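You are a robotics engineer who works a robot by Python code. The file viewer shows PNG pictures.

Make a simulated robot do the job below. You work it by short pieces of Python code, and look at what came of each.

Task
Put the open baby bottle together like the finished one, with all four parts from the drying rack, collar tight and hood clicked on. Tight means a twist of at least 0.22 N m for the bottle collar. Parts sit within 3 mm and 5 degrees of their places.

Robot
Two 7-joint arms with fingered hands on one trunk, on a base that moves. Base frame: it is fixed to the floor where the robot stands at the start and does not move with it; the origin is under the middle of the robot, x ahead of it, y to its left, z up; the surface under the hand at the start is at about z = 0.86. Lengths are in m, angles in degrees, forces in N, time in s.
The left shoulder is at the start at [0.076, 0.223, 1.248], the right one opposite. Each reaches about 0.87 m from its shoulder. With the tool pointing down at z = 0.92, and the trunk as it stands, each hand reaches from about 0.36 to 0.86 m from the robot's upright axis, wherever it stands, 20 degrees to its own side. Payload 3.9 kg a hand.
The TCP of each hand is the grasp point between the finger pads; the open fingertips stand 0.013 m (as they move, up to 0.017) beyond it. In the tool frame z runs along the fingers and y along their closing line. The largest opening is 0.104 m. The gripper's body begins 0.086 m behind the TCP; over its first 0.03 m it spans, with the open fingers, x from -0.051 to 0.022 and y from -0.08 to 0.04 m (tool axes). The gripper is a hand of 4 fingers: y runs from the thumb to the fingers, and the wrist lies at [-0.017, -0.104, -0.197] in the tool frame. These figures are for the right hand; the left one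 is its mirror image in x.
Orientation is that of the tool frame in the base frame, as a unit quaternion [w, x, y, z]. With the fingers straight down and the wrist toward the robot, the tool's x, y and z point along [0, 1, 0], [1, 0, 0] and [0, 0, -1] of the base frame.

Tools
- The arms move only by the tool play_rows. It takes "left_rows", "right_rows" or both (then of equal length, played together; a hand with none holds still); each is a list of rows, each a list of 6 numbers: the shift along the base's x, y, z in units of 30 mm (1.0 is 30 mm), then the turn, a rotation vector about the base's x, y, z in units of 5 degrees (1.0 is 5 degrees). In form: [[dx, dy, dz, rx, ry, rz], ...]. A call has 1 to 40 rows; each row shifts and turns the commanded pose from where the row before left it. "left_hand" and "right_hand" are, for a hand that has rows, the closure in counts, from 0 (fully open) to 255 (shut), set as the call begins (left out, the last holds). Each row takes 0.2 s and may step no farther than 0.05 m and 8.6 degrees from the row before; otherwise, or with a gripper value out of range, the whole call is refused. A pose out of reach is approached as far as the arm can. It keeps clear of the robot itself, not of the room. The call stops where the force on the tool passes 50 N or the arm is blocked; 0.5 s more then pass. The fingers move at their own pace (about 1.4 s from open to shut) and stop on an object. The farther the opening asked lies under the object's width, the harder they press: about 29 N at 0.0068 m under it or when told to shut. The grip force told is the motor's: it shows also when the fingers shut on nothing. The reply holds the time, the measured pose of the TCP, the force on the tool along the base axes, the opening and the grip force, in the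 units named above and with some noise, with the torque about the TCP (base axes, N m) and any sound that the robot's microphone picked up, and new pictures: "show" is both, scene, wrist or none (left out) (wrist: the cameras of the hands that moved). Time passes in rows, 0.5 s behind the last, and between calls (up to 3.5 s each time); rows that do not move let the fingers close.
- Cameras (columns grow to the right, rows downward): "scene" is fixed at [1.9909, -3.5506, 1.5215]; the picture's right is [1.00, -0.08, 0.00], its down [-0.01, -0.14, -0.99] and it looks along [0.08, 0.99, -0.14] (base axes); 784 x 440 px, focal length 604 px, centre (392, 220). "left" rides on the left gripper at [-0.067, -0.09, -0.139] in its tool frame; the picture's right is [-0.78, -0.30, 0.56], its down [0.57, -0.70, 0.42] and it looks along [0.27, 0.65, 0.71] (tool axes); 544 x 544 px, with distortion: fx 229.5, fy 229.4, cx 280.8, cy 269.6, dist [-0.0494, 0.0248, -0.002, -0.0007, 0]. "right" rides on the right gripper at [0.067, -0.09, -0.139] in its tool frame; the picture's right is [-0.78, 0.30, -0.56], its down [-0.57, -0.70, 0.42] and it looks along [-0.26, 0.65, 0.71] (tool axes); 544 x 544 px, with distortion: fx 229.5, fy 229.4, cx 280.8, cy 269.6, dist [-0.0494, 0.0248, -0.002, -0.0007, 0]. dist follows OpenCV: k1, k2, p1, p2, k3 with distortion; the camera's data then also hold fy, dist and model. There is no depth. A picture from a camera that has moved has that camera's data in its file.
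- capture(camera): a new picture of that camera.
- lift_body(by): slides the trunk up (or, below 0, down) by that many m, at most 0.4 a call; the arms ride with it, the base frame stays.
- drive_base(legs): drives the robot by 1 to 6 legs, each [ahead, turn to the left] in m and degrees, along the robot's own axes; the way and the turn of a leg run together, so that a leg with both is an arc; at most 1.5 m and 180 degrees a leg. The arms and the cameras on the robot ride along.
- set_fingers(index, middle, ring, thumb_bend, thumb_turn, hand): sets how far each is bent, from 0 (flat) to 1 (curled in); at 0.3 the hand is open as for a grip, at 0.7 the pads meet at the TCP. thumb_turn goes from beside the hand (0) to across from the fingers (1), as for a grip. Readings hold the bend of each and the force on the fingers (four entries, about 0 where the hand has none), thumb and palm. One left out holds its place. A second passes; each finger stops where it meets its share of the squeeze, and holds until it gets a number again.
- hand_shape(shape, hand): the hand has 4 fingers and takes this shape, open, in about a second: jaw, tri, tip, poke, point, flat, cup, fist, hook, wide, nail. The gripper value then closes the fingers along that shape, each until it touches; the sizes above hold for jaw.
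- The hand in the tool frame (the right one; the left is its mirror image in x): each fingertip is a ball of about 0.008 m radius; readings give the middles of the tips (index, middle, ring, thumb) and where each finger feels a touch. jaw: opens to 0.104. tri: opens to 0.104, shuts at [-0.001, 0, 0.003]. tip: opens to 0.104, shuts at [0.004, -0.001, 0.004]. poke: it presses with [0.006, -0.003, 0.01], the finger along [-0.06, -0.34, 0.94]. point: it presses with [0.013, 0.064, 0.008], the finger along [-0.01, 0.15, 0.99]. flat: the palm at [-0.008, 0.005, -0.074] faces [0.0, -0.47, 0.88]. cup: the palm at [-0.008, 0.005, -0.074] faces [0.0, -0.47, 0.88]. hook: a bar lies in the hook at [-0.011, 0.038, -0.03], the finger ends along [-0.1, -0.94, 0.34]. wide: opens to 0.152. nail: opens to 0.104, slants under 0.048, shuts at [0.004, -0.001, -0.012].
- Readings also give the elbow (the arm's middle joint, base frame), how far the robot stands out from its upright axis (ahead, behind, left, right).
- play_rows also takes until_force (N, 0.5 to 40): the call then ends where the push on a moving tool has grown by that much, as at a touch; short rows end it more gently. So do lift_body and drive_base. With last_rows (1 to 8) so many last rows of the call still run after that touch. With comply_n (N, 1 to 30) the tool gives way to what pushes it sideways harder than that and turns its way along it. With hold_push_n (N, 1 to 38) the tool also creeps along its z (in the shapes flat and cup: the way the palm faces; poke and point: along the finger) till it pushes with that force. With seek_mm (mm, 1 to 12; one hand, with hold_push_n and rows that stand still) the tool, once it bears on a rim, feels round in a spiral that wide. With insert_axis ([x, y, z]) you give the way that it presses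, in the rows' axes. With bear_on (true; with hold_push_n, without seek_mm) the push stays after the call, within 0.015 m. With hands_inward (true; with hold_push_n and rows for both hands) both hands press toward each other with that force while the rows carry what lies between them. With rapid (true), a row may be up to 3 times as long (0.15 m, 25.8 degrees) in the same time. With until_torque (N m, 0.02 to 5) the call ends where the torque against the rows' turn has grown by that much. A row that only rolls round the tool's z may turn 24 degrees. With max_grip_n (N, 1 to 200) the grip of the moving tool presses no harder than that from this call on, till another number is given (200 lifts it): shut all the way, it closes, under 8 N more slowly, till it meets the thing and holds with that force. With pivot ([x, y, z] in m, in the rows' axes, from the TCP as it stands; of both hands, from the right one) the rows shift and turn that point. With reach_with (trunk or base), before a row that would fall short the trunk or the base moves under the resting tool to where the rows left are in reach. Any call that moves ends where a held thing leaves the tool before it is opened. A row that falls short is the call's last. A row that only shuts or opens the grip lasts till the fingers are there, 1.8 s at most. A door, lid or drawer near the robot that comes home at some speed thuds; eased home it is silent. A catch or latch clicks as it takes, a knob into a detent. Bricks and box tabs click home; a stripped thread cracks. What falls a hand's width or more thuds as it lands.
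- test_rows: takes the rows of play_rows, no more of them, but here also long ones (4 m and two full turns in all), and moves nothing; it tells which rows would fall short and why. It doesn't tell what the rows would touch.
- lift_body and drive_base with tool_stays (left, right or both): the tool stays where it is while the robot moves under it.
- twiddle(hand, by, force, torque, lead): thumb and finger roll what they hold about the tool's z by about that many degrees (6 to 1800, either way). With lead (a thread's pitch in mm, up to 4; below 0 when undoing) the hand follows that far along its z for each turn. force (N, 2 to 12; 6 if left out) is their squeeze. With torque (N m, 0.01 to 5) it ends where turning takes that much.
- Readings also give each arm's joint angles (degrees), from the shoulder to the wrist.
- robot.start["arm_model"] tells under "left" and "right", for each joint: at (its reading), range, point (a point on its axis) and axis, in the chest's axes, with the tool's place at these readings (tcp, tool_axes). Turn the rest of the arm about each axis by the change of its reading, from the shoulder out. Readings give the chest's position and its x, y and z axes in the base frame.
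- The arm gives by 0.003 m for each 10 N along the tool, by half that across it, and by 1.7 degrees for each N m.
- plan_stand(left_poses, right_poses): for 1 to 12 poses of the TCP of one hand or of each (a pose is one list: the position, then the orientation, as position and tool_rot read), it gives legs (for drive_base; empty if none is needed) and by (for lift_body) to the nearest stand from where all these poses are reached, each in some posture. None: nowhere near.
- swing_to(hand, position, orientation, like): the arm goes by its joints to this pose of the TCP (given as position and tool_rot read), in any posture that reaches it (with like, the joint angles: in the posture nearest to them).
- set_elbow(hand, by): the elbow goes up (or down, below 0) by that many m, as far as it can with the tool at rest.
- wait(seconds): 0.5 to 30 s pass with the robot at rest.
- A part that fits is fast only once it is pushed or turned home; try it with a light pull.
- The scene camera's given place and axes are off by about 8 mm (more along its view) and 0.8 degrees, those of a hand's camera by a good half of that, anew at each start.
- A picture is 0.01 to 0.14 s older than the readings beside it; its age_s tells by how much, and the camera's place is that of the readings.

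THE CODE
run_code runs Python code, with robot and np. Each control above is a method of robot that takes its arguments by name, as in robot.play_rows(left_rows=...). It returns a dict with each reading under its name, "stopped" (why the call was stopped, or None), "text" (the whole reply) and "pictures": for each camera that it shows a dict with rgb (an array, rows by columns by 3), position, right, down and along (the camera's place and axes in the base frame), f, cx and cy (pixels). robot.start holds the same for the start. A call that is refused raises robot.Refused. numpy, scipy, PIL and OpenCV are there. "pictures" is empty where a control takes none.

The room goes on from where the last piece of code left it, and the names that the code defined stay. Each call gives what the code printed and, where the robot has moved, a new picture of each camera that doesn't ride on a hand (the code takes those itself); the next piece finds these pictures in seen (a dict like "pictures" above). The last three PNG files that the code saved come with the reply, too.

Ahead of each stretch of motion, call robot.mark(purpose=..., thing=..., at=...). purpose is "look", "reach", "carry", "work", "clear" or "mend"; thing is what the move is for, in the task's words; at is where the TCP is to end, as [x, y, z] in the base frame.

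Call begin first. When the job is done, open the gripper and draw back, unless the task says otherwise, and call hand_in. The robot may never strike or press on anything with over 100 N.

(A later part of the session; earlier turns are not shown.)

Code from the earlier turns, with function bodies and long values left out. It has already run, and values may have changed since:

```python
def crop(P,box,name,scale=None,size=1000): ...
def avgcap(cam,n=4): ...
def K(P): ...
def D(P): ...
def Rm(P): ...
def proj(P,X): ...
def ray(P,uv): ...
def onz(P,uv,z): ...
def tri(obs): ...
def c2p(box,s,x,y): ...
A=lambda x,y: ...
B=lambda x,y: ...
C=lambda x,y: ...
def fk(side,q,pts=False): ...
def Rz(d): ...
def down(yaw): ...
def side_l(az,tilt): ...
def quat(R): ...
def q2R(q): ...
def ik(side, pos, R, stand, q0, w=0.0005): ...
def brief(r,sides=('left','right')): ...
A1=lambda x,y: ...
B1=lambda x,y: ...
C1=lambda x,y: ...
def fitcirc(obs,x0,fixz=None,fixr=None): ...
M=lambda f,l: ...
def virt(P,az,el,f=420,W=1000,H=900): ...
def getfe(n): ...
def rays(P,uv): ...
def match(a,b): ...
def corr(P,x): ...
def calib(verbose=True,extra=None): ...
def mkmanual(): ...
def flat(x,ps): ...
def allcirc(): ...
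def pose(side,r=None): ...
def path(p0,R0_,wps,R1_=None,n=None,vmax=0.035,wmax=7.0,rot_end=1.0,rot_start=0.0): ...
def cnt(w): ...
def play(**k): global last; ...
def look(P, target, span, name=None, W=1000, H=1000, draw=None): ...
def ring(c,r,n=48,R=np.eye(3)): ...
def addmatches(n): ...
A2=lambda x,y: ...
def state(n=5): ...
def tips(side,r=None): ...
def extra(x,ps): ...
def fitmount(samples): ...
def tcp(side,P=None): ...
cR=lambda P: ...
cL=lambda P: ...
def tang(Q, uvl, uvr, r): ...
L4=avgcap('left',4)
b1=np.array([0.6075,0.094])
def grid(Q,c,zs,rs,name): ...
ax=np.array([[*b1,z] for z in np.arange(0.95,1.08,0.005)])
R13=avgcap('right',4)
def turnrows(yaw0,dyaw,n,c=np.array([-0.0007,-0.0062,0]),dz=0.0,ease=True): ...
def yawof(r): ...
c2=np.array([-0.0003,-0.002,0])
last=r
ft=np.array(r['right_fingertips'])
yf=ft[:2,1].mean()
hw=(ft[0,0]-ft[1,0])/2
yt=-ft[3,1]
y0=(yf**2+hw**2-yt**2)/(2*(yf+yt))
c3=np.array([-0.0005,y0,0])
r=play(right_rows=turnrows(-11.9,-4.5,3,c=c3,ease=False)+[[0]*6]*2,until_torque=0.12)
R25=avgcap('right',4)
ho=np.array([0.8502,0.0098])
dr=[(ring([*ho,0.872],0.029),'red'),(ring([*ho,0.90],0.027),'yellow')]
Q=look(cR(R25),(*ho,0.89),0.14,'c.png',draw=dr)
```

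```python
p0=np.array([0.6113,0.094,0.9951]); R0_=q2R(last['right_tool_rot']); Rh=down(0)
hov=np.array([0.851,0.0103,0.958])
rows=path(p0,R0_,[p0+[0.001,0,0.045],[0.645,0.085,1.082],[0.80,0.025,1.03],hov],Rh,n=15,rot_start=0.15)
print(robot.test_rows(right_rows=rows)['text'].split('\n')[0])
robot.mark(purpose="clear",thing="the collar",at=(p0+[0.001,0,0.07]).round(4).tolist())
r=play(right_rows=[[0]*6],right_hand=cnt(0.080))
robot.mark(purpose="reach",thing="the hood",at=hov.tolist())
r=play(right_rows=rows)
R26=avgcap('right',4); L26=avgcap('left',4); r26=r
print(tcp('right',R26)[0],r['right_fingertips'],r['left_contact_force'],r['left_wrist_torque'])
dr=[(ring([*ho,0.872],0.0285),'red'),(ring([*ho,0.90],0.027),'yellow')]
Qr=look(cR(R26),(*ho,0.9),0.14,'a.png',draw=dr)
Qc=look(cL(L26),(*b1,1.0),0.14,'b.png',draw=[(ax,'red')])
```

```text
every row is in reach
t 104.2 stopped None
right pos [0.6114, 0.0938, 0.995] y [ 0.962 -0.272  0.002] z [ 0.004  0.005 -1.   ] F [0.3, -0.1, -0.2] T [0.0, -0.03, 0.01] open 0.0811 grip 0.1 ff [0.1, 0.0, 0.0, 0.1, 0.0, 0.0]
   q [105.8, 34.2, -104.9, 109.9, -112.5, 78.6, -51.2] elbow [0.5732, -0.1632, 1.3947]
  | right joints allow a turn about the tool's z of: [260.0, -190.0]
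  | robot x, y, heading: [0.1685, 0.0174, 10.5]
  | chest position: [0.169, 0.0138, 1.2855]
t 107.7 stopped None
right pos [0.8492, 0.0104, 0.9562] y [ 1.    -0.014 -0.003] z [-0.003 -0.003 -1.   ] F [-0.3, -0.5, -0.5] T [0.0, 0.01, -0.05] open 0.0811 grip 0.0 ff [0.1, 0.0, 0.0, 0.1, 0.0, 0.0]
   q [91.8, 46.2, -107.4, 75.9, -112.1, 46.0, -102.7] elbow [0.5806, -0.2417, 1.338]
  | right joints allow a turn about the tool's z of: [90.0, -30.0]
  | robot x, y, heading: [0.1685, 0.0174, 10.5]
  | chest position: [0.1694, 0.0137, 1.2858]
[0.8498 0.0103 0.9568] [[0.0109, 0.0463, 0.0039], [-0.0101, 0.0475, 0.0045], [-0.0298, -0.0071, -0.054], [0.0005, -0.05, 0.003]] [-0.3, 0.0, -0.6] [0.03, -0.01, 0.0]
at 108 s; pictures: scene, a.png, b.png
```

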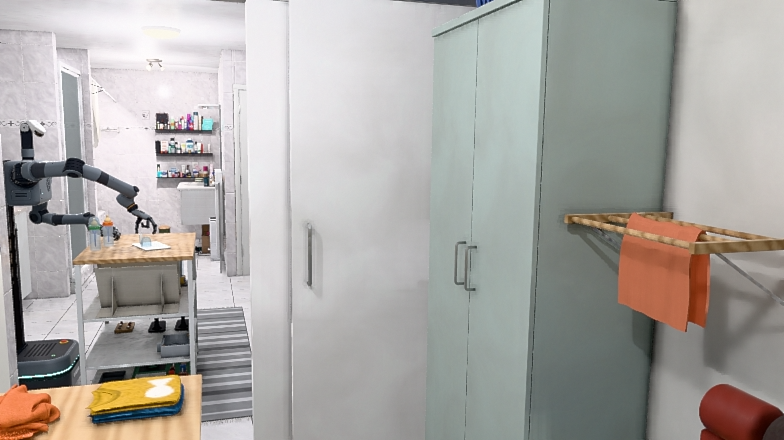

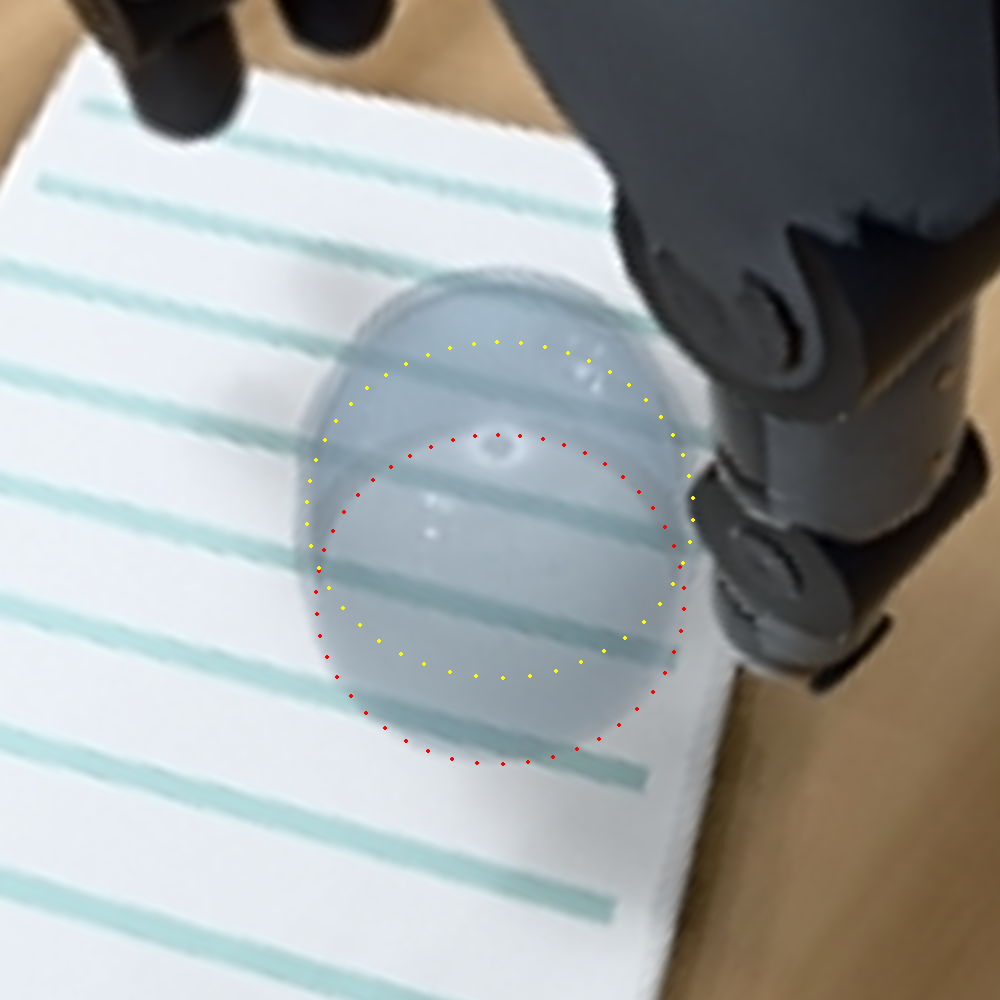

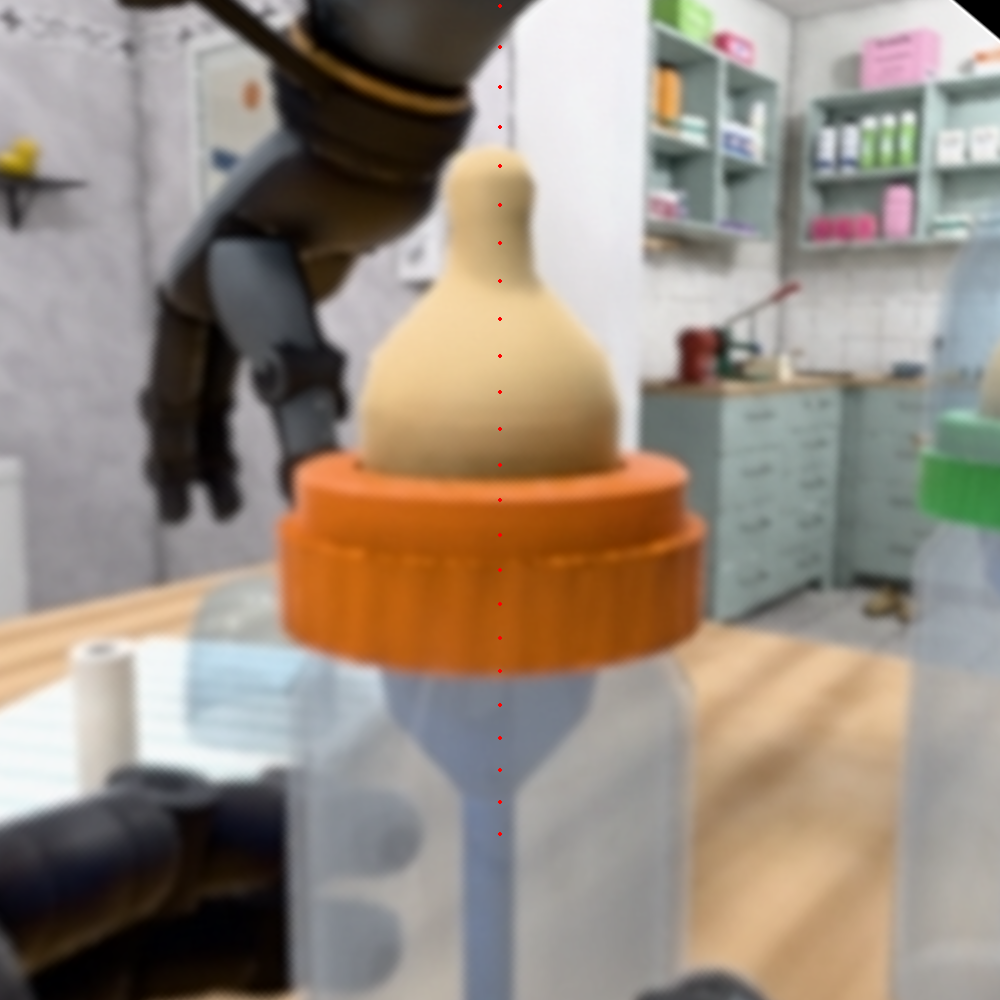

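```python
d=np.array([0.0028,0.0,-0.0545])
robot.mark(purpose="reach",thing="the hood",at=[0.8525,0.0103,0.902])
r=play(right_rows=path(hov,Rh,[hov+d],n=5),right_hand=cnt(0.072))
r=play(right_rows=[[0]*6]*5,right_hand=255,max_grip_n=18)
R27=avgcap('right',4); L27=avgcap('left',4); r27=r
print(tcp('right',R27)[0],r['right_fingertips'],r['right_touch'])
Qr=look(cR(R27),(*ho,0.9),0.14,'a.png',draw=dr)
Qc=look(cL(L27),(*ho,0.91),0.14,'b.png',draw=dr)
```

```text
t 109.2 stopped None
right pos [0.8526, 0.0106, 0.9039] y [ 1.    -0.014 -0.003] z [-0.003  0.    -1.   ] F [0.5, 0.4, 0.6] T [-0.01, 0.0, 0.0] open 0.0734 grip 0.0 ff [0.0, 0.1, 0.0, 0.1, 0.1, 0.0]
   q [86.5, 41.2, -108.2, 69.5, -115.6, 42.5, -100.5] elbow [0.5856, -0.2244, 1.304]
  | right joints allow a turn about the tool's z of: [80.0, -20.0]
  | robot x, y, heading: [0.1685, 0.0174, 10.5]
  | chest position: [0.1692, 0.0138, 1.2858]
t 111.5 stopped None
right pos [0.8528, 0.0106, 0.904] y [ 1.    -0.014 -0.001] z [-0.001 -0.001 -1.   ] F [0.8, 0.6, 0.5] T [-0.02, -0.01, 0.04] open 0.0444 grip 18.3 ff [8.0, 9.9, 0.1, 0.0, 17.4, 0.0]
   q [86.5, 41.1, -108.2, 69.6, -115.7, 42.5, -100.4] elbow [0.5856, -0.2244, 1.304]
  | right joints allow a turn about the tool's z of: [80.0, -20.0]
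  | robot x, y, heading: [0.1685, 0.0174, 10.5]
  | chest position: [0.1691, 0.0139, 1.2858]
[0.853  0.0104 0.9035] [[0.0091, 0.0283, 0.0037], [-0.0106, 0.0285, 0.0041], [-0.0303, -0.007, -0.0611], [-0.0005, -0.0352, 0.0032]] [[0.0075, 0.0227, 0.0049], [-0.0106, 0.0241, 0.0051], None, [-0.0004, -0.0298, 0.0033]]
at 111 s; pictures: scene, a.png, b.png
```

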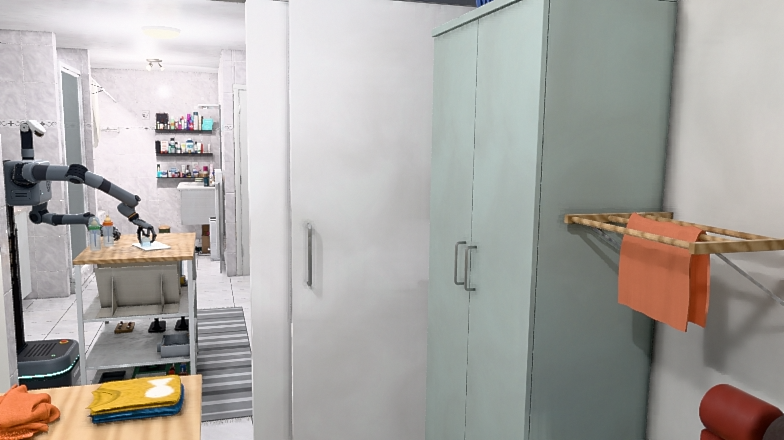

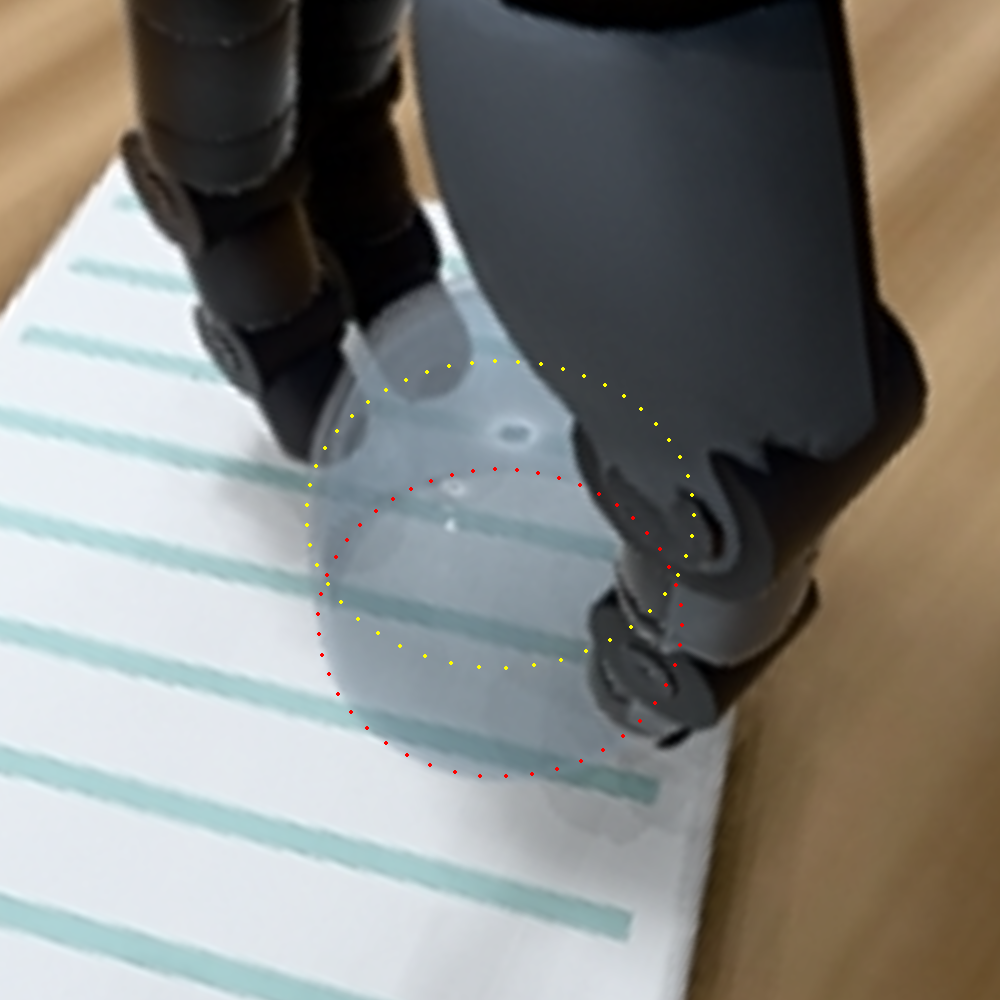

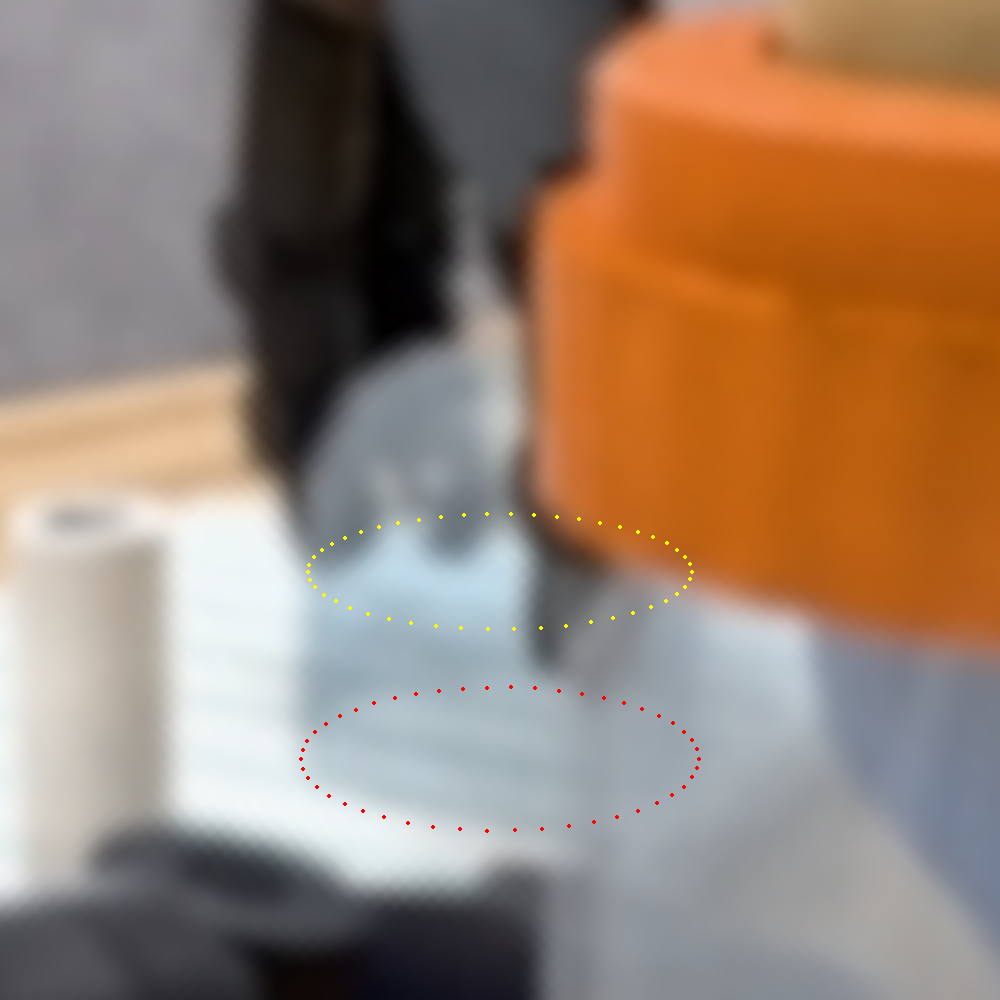

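```python
p0=np.array([0.8528,0.0105,0.9037]); Rq=down(40); ch=np.array([-0.0008,-0.0026,0])
bc=np.array([0.6080,0.0940]); tgt=np.array([*bc,1.046])-Rq@ch
rows=path(p0,Rh,[p0+[-0.002,0,0.055],[0.80,0.028,1.04],[0.68,0.072,1.105],tgt+[0,0,0.052],tgt],Rq,n=20,rot_start=0.2,rot_end=0.85)
print(robot.test_rows(right_rows=rows)['text'].split('\n')[0])
robot.mark(purpose="carry",thing="the hood onto the collar",at=tgt.round(4).tolist())
r=play(right_rows=rows)
R28=avgcap('right',6); L28=avgcap('left',6); r28=r
print(tgt,tcp('right',R28)[0],r['right_fingertips'],r['right_touch'])
Qr=look(cR(R28),(*b1,1.02),0.12,'a.png',draw=[(ax,'red')])
Qc=look(cL(L28),(*b1,1.025),0.12,'b.png',draw=[(ax,'red')])
```

```text
every row is in reach
t 116.0 stopped None
right pos [0.6086, 0.0937, 1.0422] y [0.771 0.637 0.   ] z [ 0.  0. -1.] F [-0.3, -0.6, -0.5] T [-0.02, 0.05, 0.0] open 0.0437 grip 18.2 ff [8.0, 9.5, 0.1, 0.0, 17.2, 0.1]
   q [104.9, 58.7, -102.5, 122.0, -117.2, 45.9, -108.3] elbow [0.5506, -0.2808, 1.4134]
  | right joints allow a turn about the tool's z of: [320.0, -20.0]
  | robot x, y, heading: [0.1685, 0.0174, 10.5]
  | chest position: [0.1688, 0.0154, 1.2841]
[0.6095 0.0963 1.046 ] [0.6085 0.0938 1.0429] [[0.0091, 0.0283, 0.0037], [-0.0106, 0.0285, 0.0041], [-0.0294, -0.0037, -0.0642], [0.0013, -0.0346, 0.0025]] [[0.0075, 0.0235, 0.0051], [-0.0101, 0.024, 0.0056], None, [-0.0001, -0.0301, 0.0045]]
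at 116 s; pictures: scene, a.png, b.png
```

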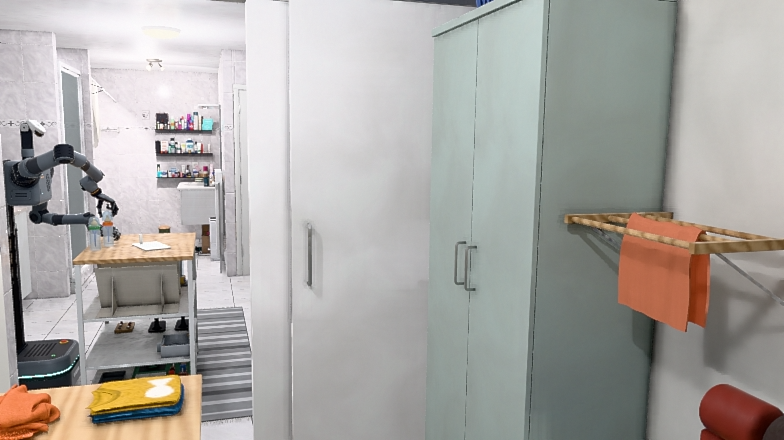

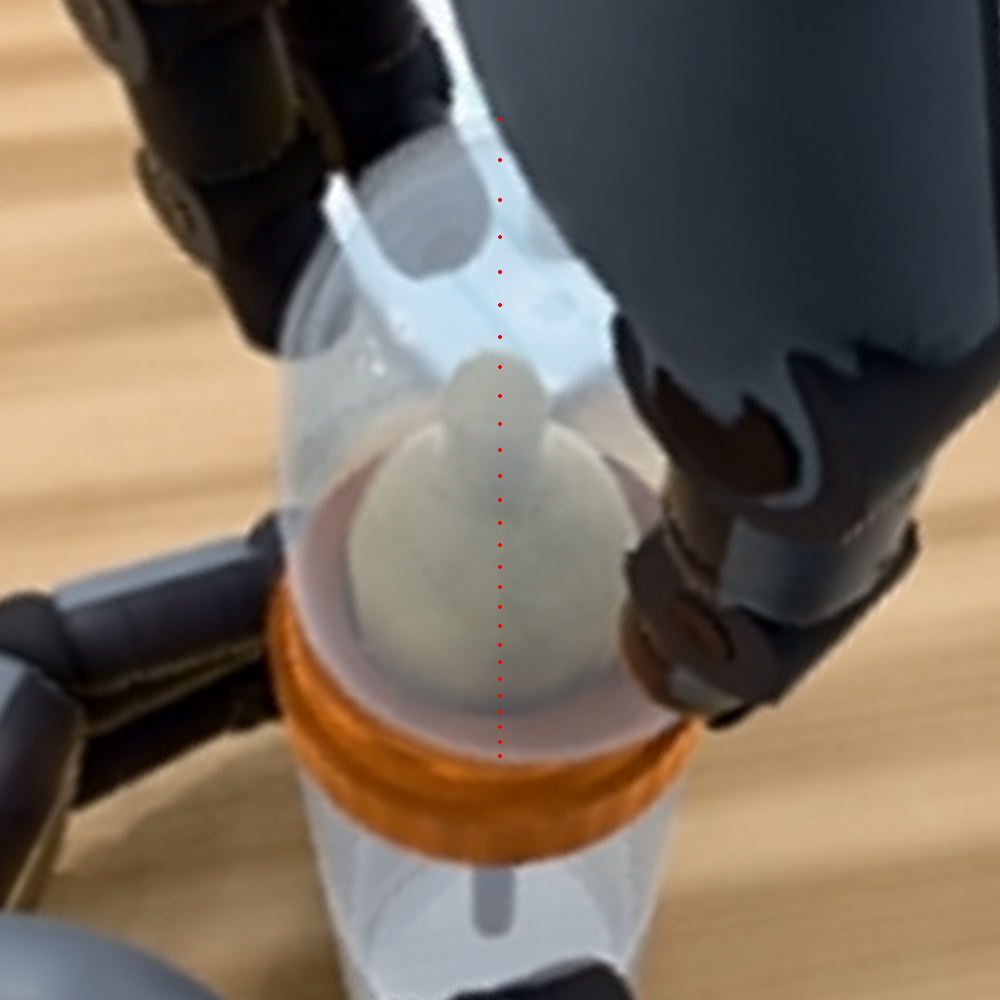

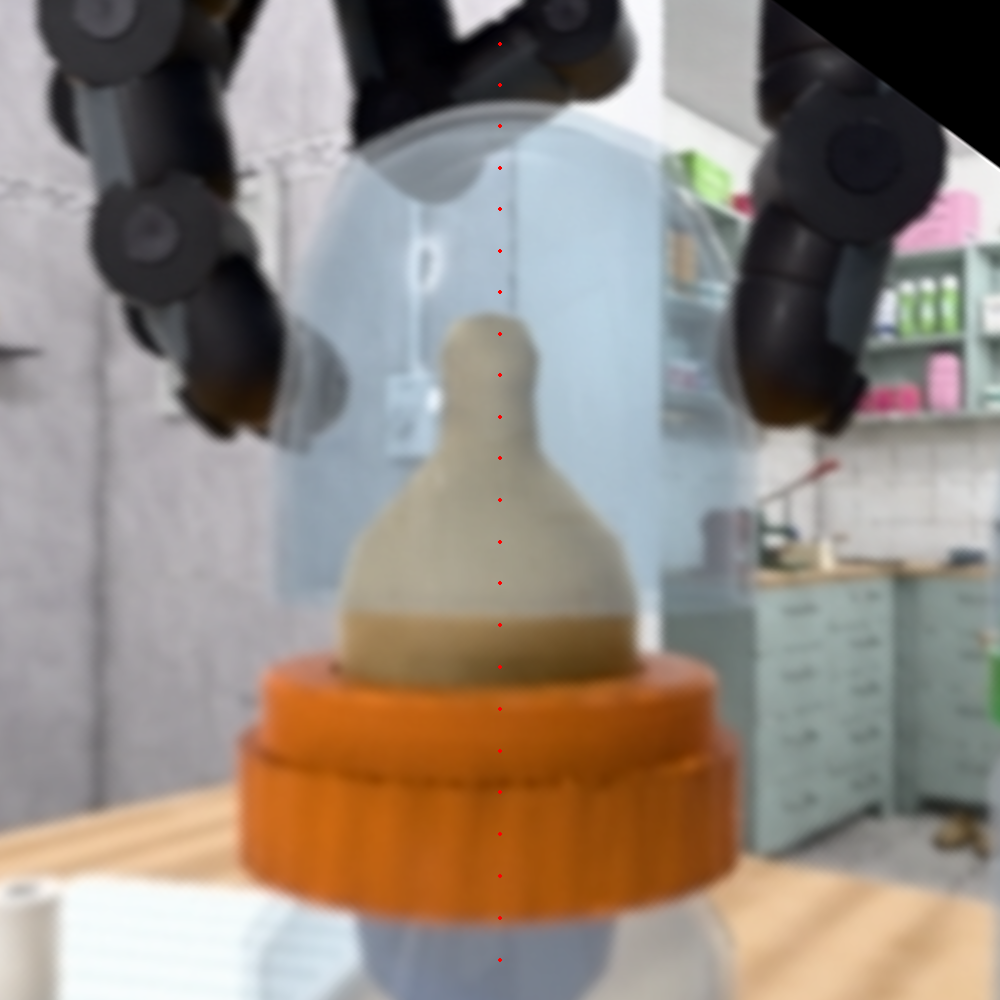

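```python
hb=[(286,570),(315,650),(370,712),(450,753),(530,765),(600,756),(660,732)]
cb=[(285,720),(330,795),(410,848),(495,864),(580,848),(650,800),(694,745)]
for z in [1.0115,1.0128]: print('hood',fitcirc([(Qr,hb)],[0.61,0.09,1.0,0.029],fixz=z),fitcirc([(Qr,hb)],[0.61,0.09,1.0,0.029],fixz=z,fixr=0.029))
print('collar',fitcirc([(Qr,cb)],[0.61,0.09,1.0,0.029],fixz=0.9815),fitcirc([(Qr,cb)],[0.61,0.09,1.0,0.029],fixz=0.9815,fixr=0.0298))
print('nipple',tri([(Qr,(494,402)),(Qc,(490,362))]))
print('L hood',tang(Qc,(270,590),(755,590),0.029),'collar',tang(Qc,(238,780),(740,780),0.0298))
print(Qc['right'],Qr['right'])
p,R_=tcp('right',R28); print('from grip',p+R_@ch)
```

```text
hood (array([0.607 , 0.0904, 1.0115, 0.03  ]), 0.13) (array([0.606 , 0.0908, 1.0115, 0.029 ]), 0.25)
hood (array([0.6062, 0.0904, 1.0128, 0.0297]), 0.13) (array([0.6054, 0.0907, 1.0128, 0.029 ]), 0.2)
collar (array([0.6071, 0.0948, 0.9815, 0.0299]), 0.17) (array([0.607 , 0.0948, 0.9815, 0.0298]), 0.17)
nipple (array([0.6067, 0.0952, 1.041 ]), [np.float64(0.0008723272750295278), np.float64(0.0008723272750294206)])
L hood [0.6085 0.0913] collar [0.6098 0.0938]
[-0.6405 -0.768   0.    ] [ 0.0464 -0.9989  0.    ]
from grip [0.607  0.0915 1.0429]
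at 116 s; pictures: none, as the robot has not moved
```

```python
r=play(right_rows=[[0,0.0022/0.03,-0.002/0.03,0,0,0],[0,0.0014/0.03,-0.003/0.03,0,0,0]])
R29=avgcap('right',6); L29=avgcap('left',6); r29=r
print(tcp('right',R29)[0])
Qr=look(cR(R29),(*b1,1.02),0.12,'a.png',draw=[(ax,'red')])
Qc=look(cL(L29),(*b1,1.025),0.12,'b.png',draw=[(ax,'red')])
```

```text
t 116.9 stopped None
right pos [0.6095, 0.0989, 1.0384] y [ 0.772  0.635 -0.002] z [-0.001 -0.002 -1.   ] F [0.2, 0.0, 0.1] T [-0.01, 0.02, -0.04] open 0.0437 grip 18.3 ff [8.1, 9.4, 0.1, 0.1, 17.1, 0.0]
   q [104.3, 57.4, -102.3, 121.4, -118.1, 46.2, -107.3] elbow [0.5508, -0.2786, 1.4114]
  | right joints allow a turn about the tool's z of: [320.0, -20.0]
  | robot x, y, heading: [0.1685, 0.0174, 10.5]
  | chest position: [0.1688, 0.0153, 1.2841]
[0.6096 0.097  1.0374]
at 117 s; pictures: scene, a.png, b.png
```

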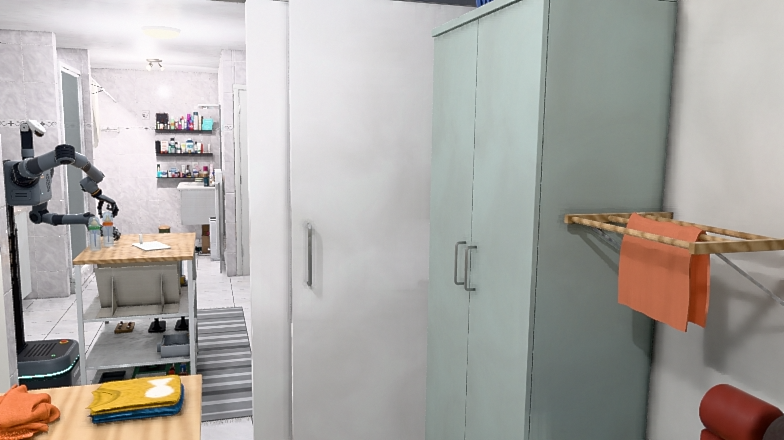

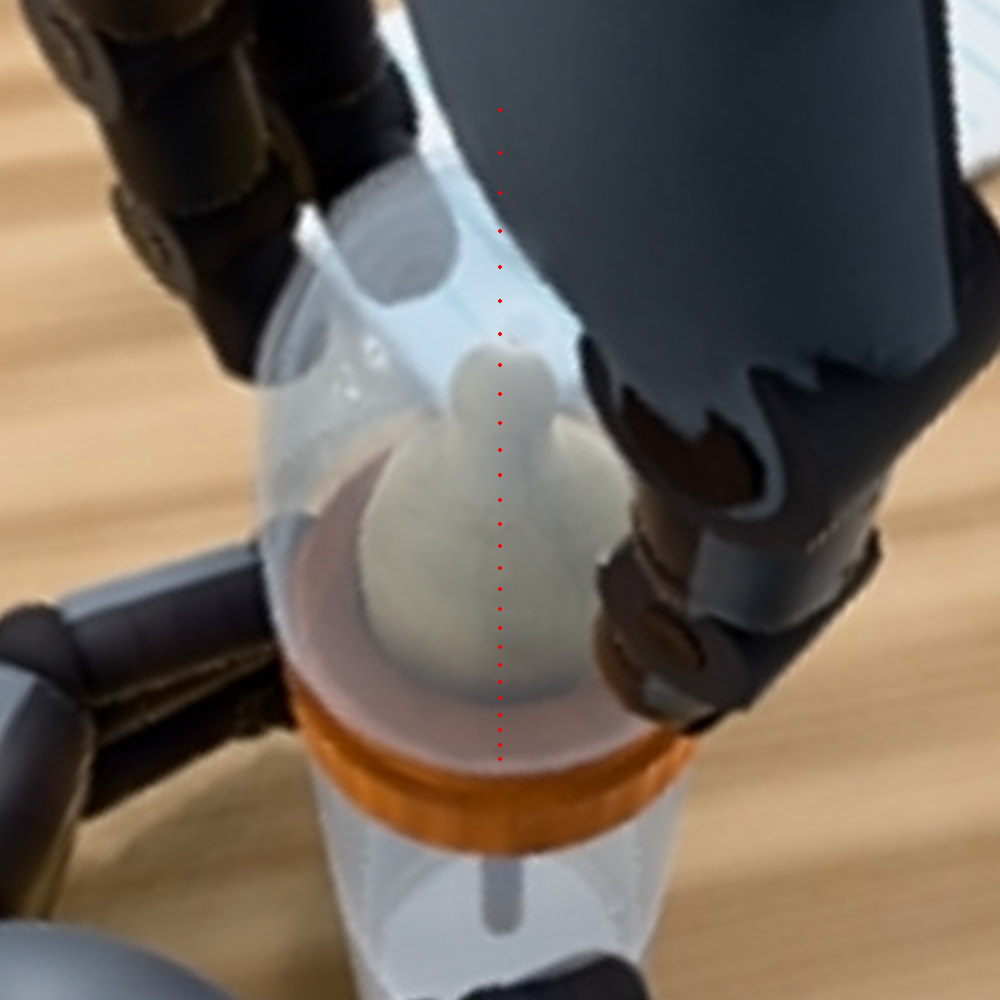

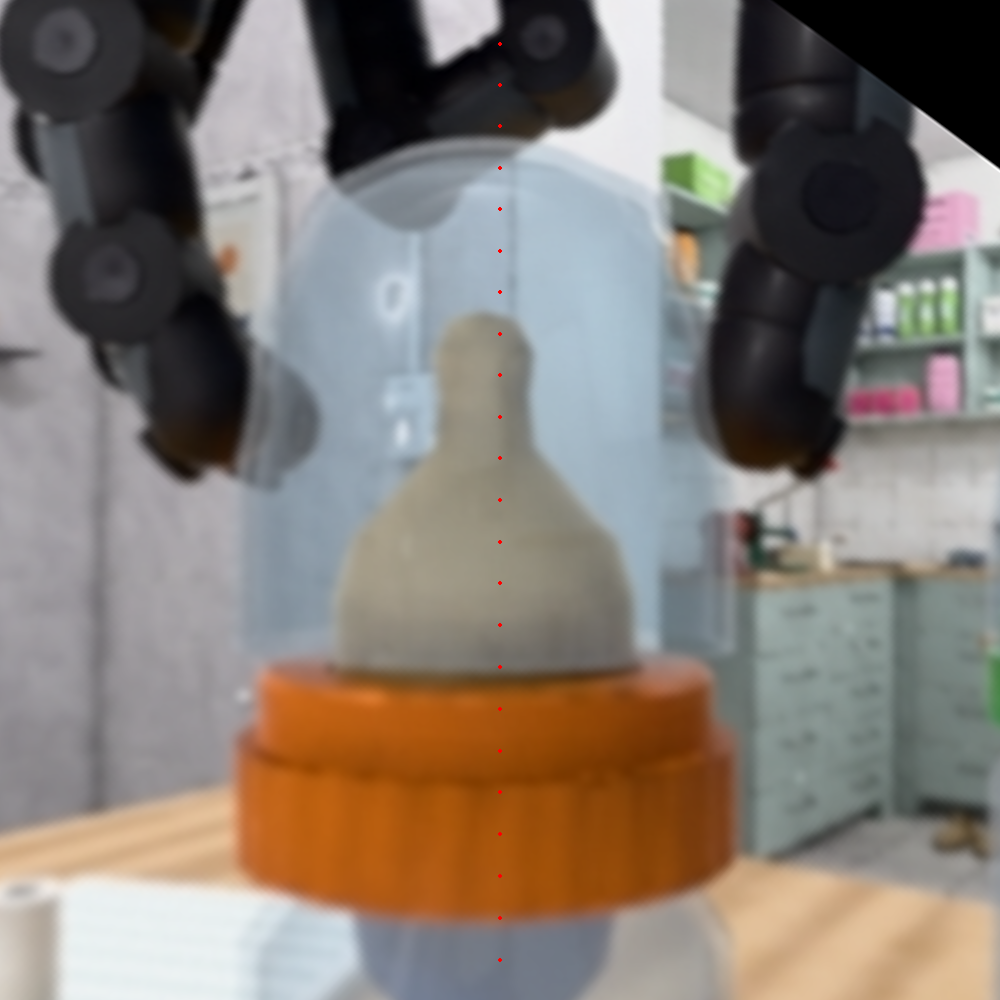

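```python
hb=[(264,590),(290,660),(345,722),(420,762),(500,774),(580,765),(645,737)]
cb=[(292,715),(335,785),(415,840),(500,856),(585,842),(655,795),(695,745)]
h=fitcirc([(Qr,hb)],[0.61,0.09,1.0,0.029],fixz=1.0072); cfit=fitcirc([(Qr,cb)],[0.61,0.09,1.0,0.029],fixz=0.9815); print(h,cfit)
lat=(h[0][:2]-cfit[0][:2])@Qr['right'][:2]
e=np.linalg.solve(np.array([Qr['right'][:2],Qc['right'][:2]]),[lat,0.0001]); print('offset',e)
e=np.clip(e,-0.001,0.001)*0.6
robot.mark(purpose="work",thing="click the hood onto the collar",at=[0.6095,0.098,1.027])
r=play(right_rows=[[-e[0]/0.03,-e[1]/0.03,-0.001/0.03,0,0,0]]+[[0,0,-0.0015/0.03,0,0,0]]*9,until_force=7)
R30=avgcap('right',4); L30=avgcap('left',6); r30=r
print(tcp('right',R30)[0],r['left_contact_force'])
Qr=look(cR(R30),(*b1,1.02),0.12,'a.png',draw=[(ax,'red')])
Qc=look(cL(L30),(*b1,1.025),0.12,'b.png',draw=[(ax,'red')])
```

```text
(array([0.6083, 0.0933, 1.0072, 0.0306]), 0.1) (array([0.6083, 0.094 , 0.9815, 0.0298]), 0.16)
offset [ 0.0007 -0.0007]
t 119.4 stopped None
right pos [0.608, 0.0998, 1.0267] y [ 0.772  0.635 -0.002] z [-0.001 -0.002 -1.   ] F [-1.3, -0.8, 3.6] T [-0.07, 0.05, 0.01] open 0.0436 grip 18.3 ff [7.8, 10.0, 0.1, 0.1, 19.1, 0.1]
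   q [103.0, 56.2, -102.5, 120.9, -120.2, 46.3, -105.8] elbow [0.5543, -0.2733, 1.4019]
  | right joints allow a turn about the tool's z of: [320.0, -20.0]
  | robot x, y, heading: [0.1685, 0.0174, 10.5]
  | chest position: [0.1684, 0.0153, 1.2841]
  | heard: snap
[0.6087 0.0993 1.0269] [1.4, 0.9, 0.0]
at 119 s; pictures: scene, a.png, b.png
```

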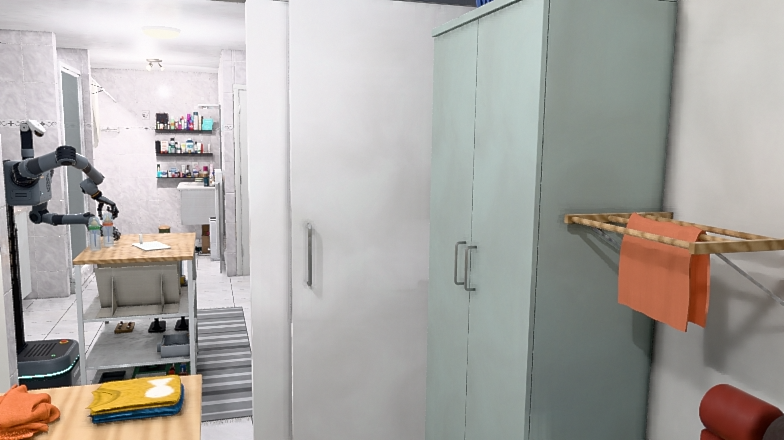

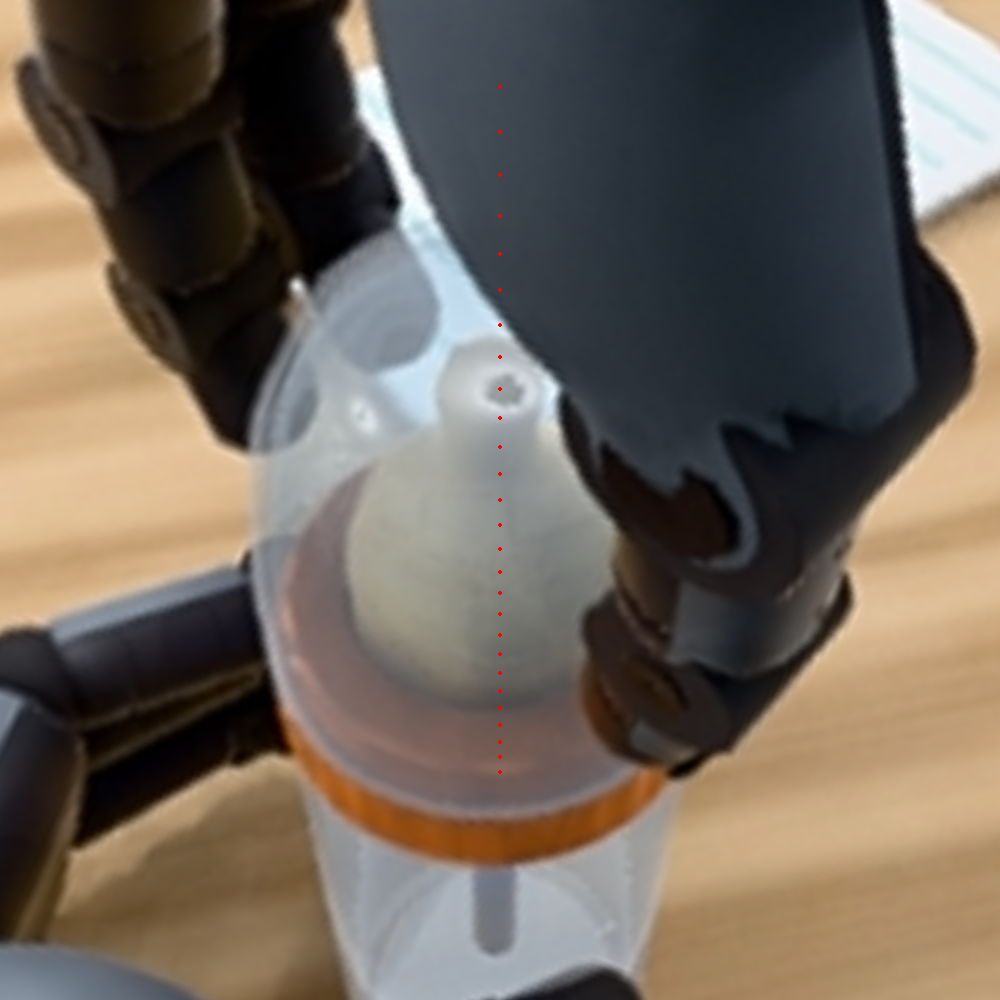

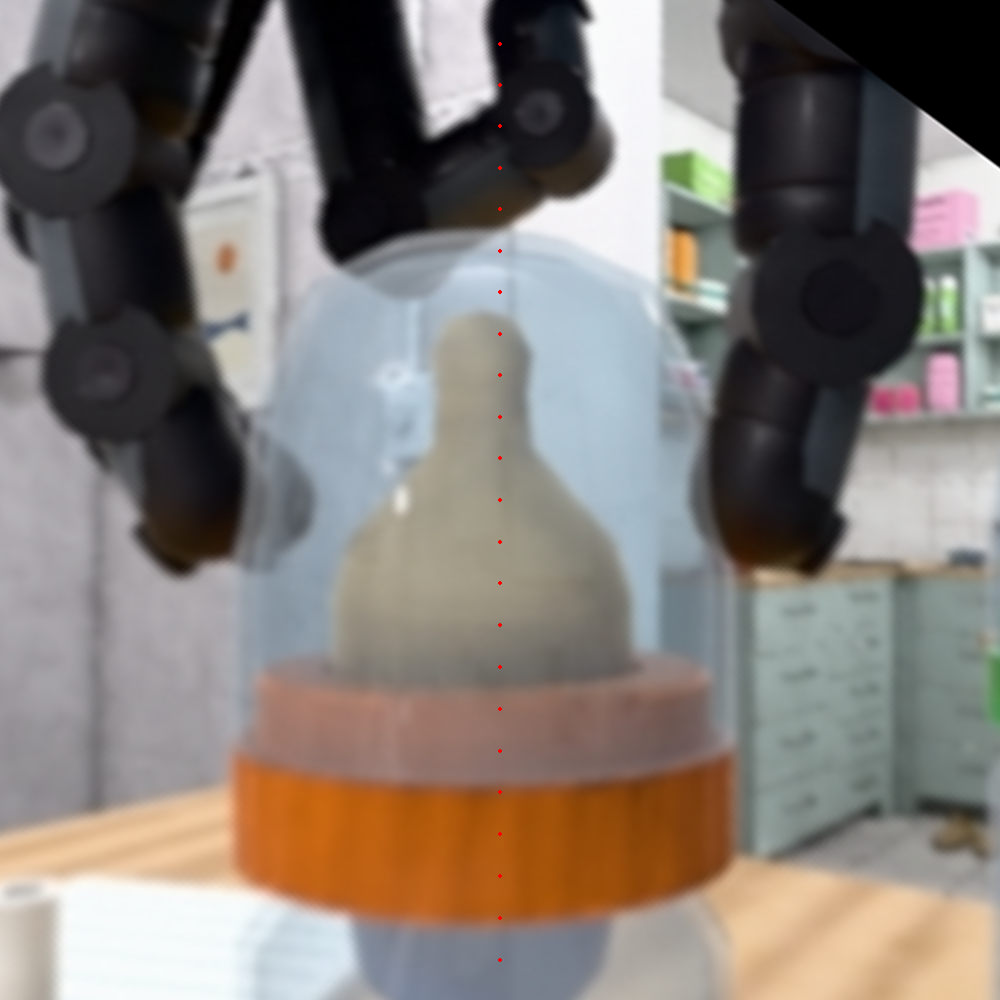

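```python
robot.mark(purpose="work",thing="press the hood home and try it with a light pull",at=[0.608,0.0998,1.028])
r=play(right_rows=[[0,0,-0.001/0.03,0,0,0]]*2+[[0]*6]*2)
r=play(right_rows=[[0,0,0.002/0.03,0,0,0]]*2+[[0,0,0.001/0.03,0,0,0]]*1+[[0]*6]*3)
L31=avgcap('left',6); print('left',r['left_contact_force'])
Qc=look(cL(L31),(*b1,1.025),0.12,'b.png',draw=[(ax,'red')])
```

```text
t 120.7 stopped None
right pos [0.6078, 0.1, 1.0264] y [0.772 0.635 0.   ] z [ 0.  0. -1.] F [-2.2, -2.3, 6.8] T [-0.06, 0.07, -0.05] open 0.0436 grip 17.7 ff [7.6, 10.2, 0.0, 0.1, 19.6, 0.0]
   q [103.0, 56.1, -102.5, 120.9, -120.4, 46.3, -105.7] elbow [0.5543, -0.2733, 1.4019]
  | right joints allow a turn about the tool's z of: [320.0, -20.0]
  | robot x, y, heading: [0.1685, 0.0174, 10.5]
  | chest position: [0.1673, 0.0153, 1.2849]
t 122.4 stopped None
right pos [0.6072, 0.0993, 1.0281] y [0.771 0.637 0.   ] z [ 0.  0. -1.] F [0.0, -1.0, -0.7] T [-0.03, 0.03, 0.05] open 0.0437 grip 17.9 ff [7.8, 9.9, 0.0, 0.0, 17.6, 0.0]
   q [103.1, 56.4, -102.5, 121.1, -120.0, 46.2, -106.1] elbow [0.5557, -0.2724, 1.4051]
  | right joints allow a turn about the tool's z of: [320.0, -20.0]
  | robot x, y, heading: [0.1685, 0.0174, 10.5]
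  | chest position: [0.1696, 0.0147, 1.2846]
left [0.3, 0.0, 0.8]
at 122 s; pictures: scene, b.png
```

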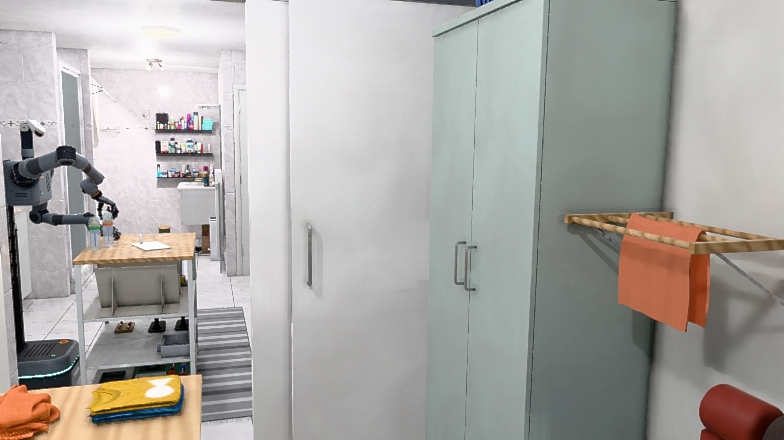

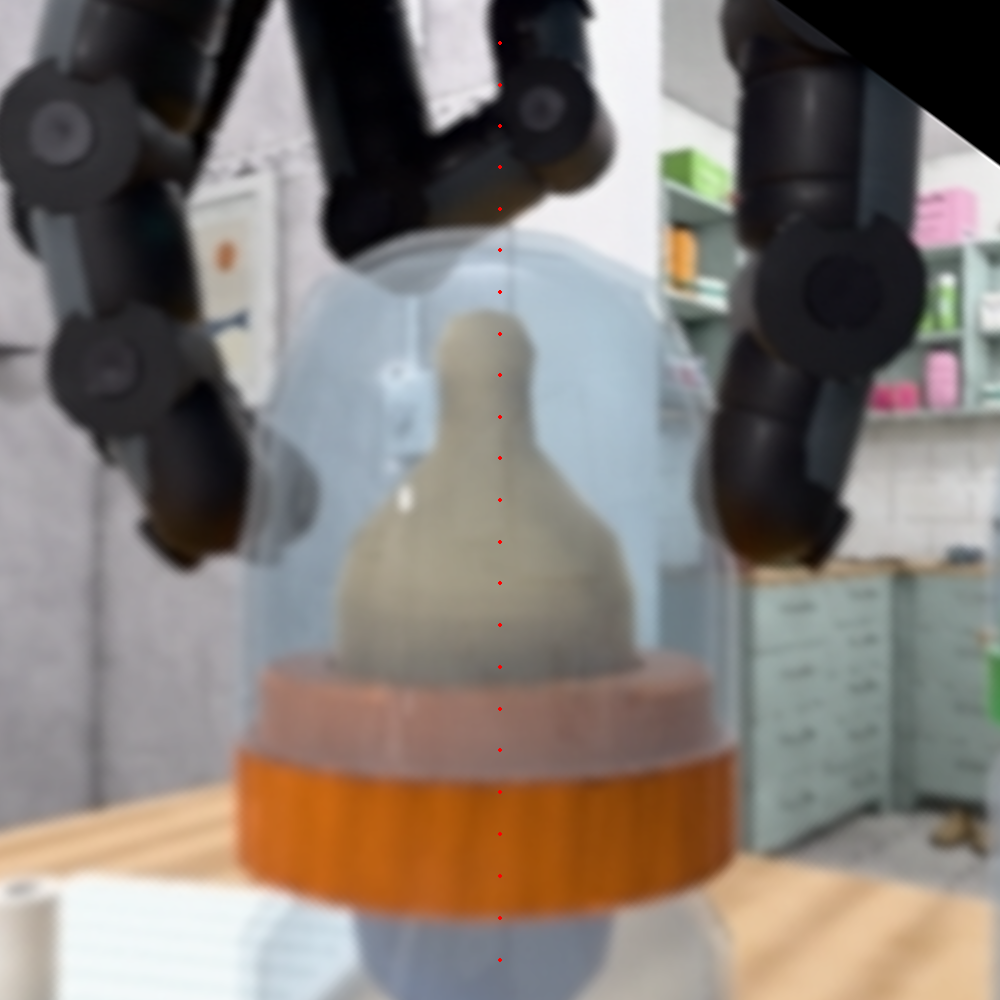

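```python
r=play(right_rows=[[0,0,0.0011/0.03,0,0,0]]*2+[[0]*6]*3)
L32=avgcap('left',6); print('left',r['left_contact_force'],r['left_position'])
Qc=look(cL(L32),(*b1,1.025),0.12,'b.png',draw=[(ax,'red')])
```

```text
t 123.9 stopped None
right pos [0.609, 0.0999, 1.03] y [ 0.771  0.637 -0.002] z [-0.001 -0.002 -1.   ] F [0.3, -0.9, -4.4] T [-0.06, 0.07, 0.03] open 0.0434 grip 17.9 ff [7.3, 9.6, 0.1, 0.0, 17.4, 0.0]
   q [103.2, 56.4, -102.4, 120.8, -119.6, 46.2, -106.5] elbow [0.5563, -0.2724, 1.4023]
  | right joints allow a turn about the tool's z of: [320.0, -20.0]
  | robot x, y, heading: [0.1685, 0.0174, 10.5]
  | chest position: [0.1696, 0.0147, 1.2846]
left [1.0, 1.0, 2.8] [0.6122, 0.0906, 0.9275]
at 124 s; pictures: scene, b.png
```

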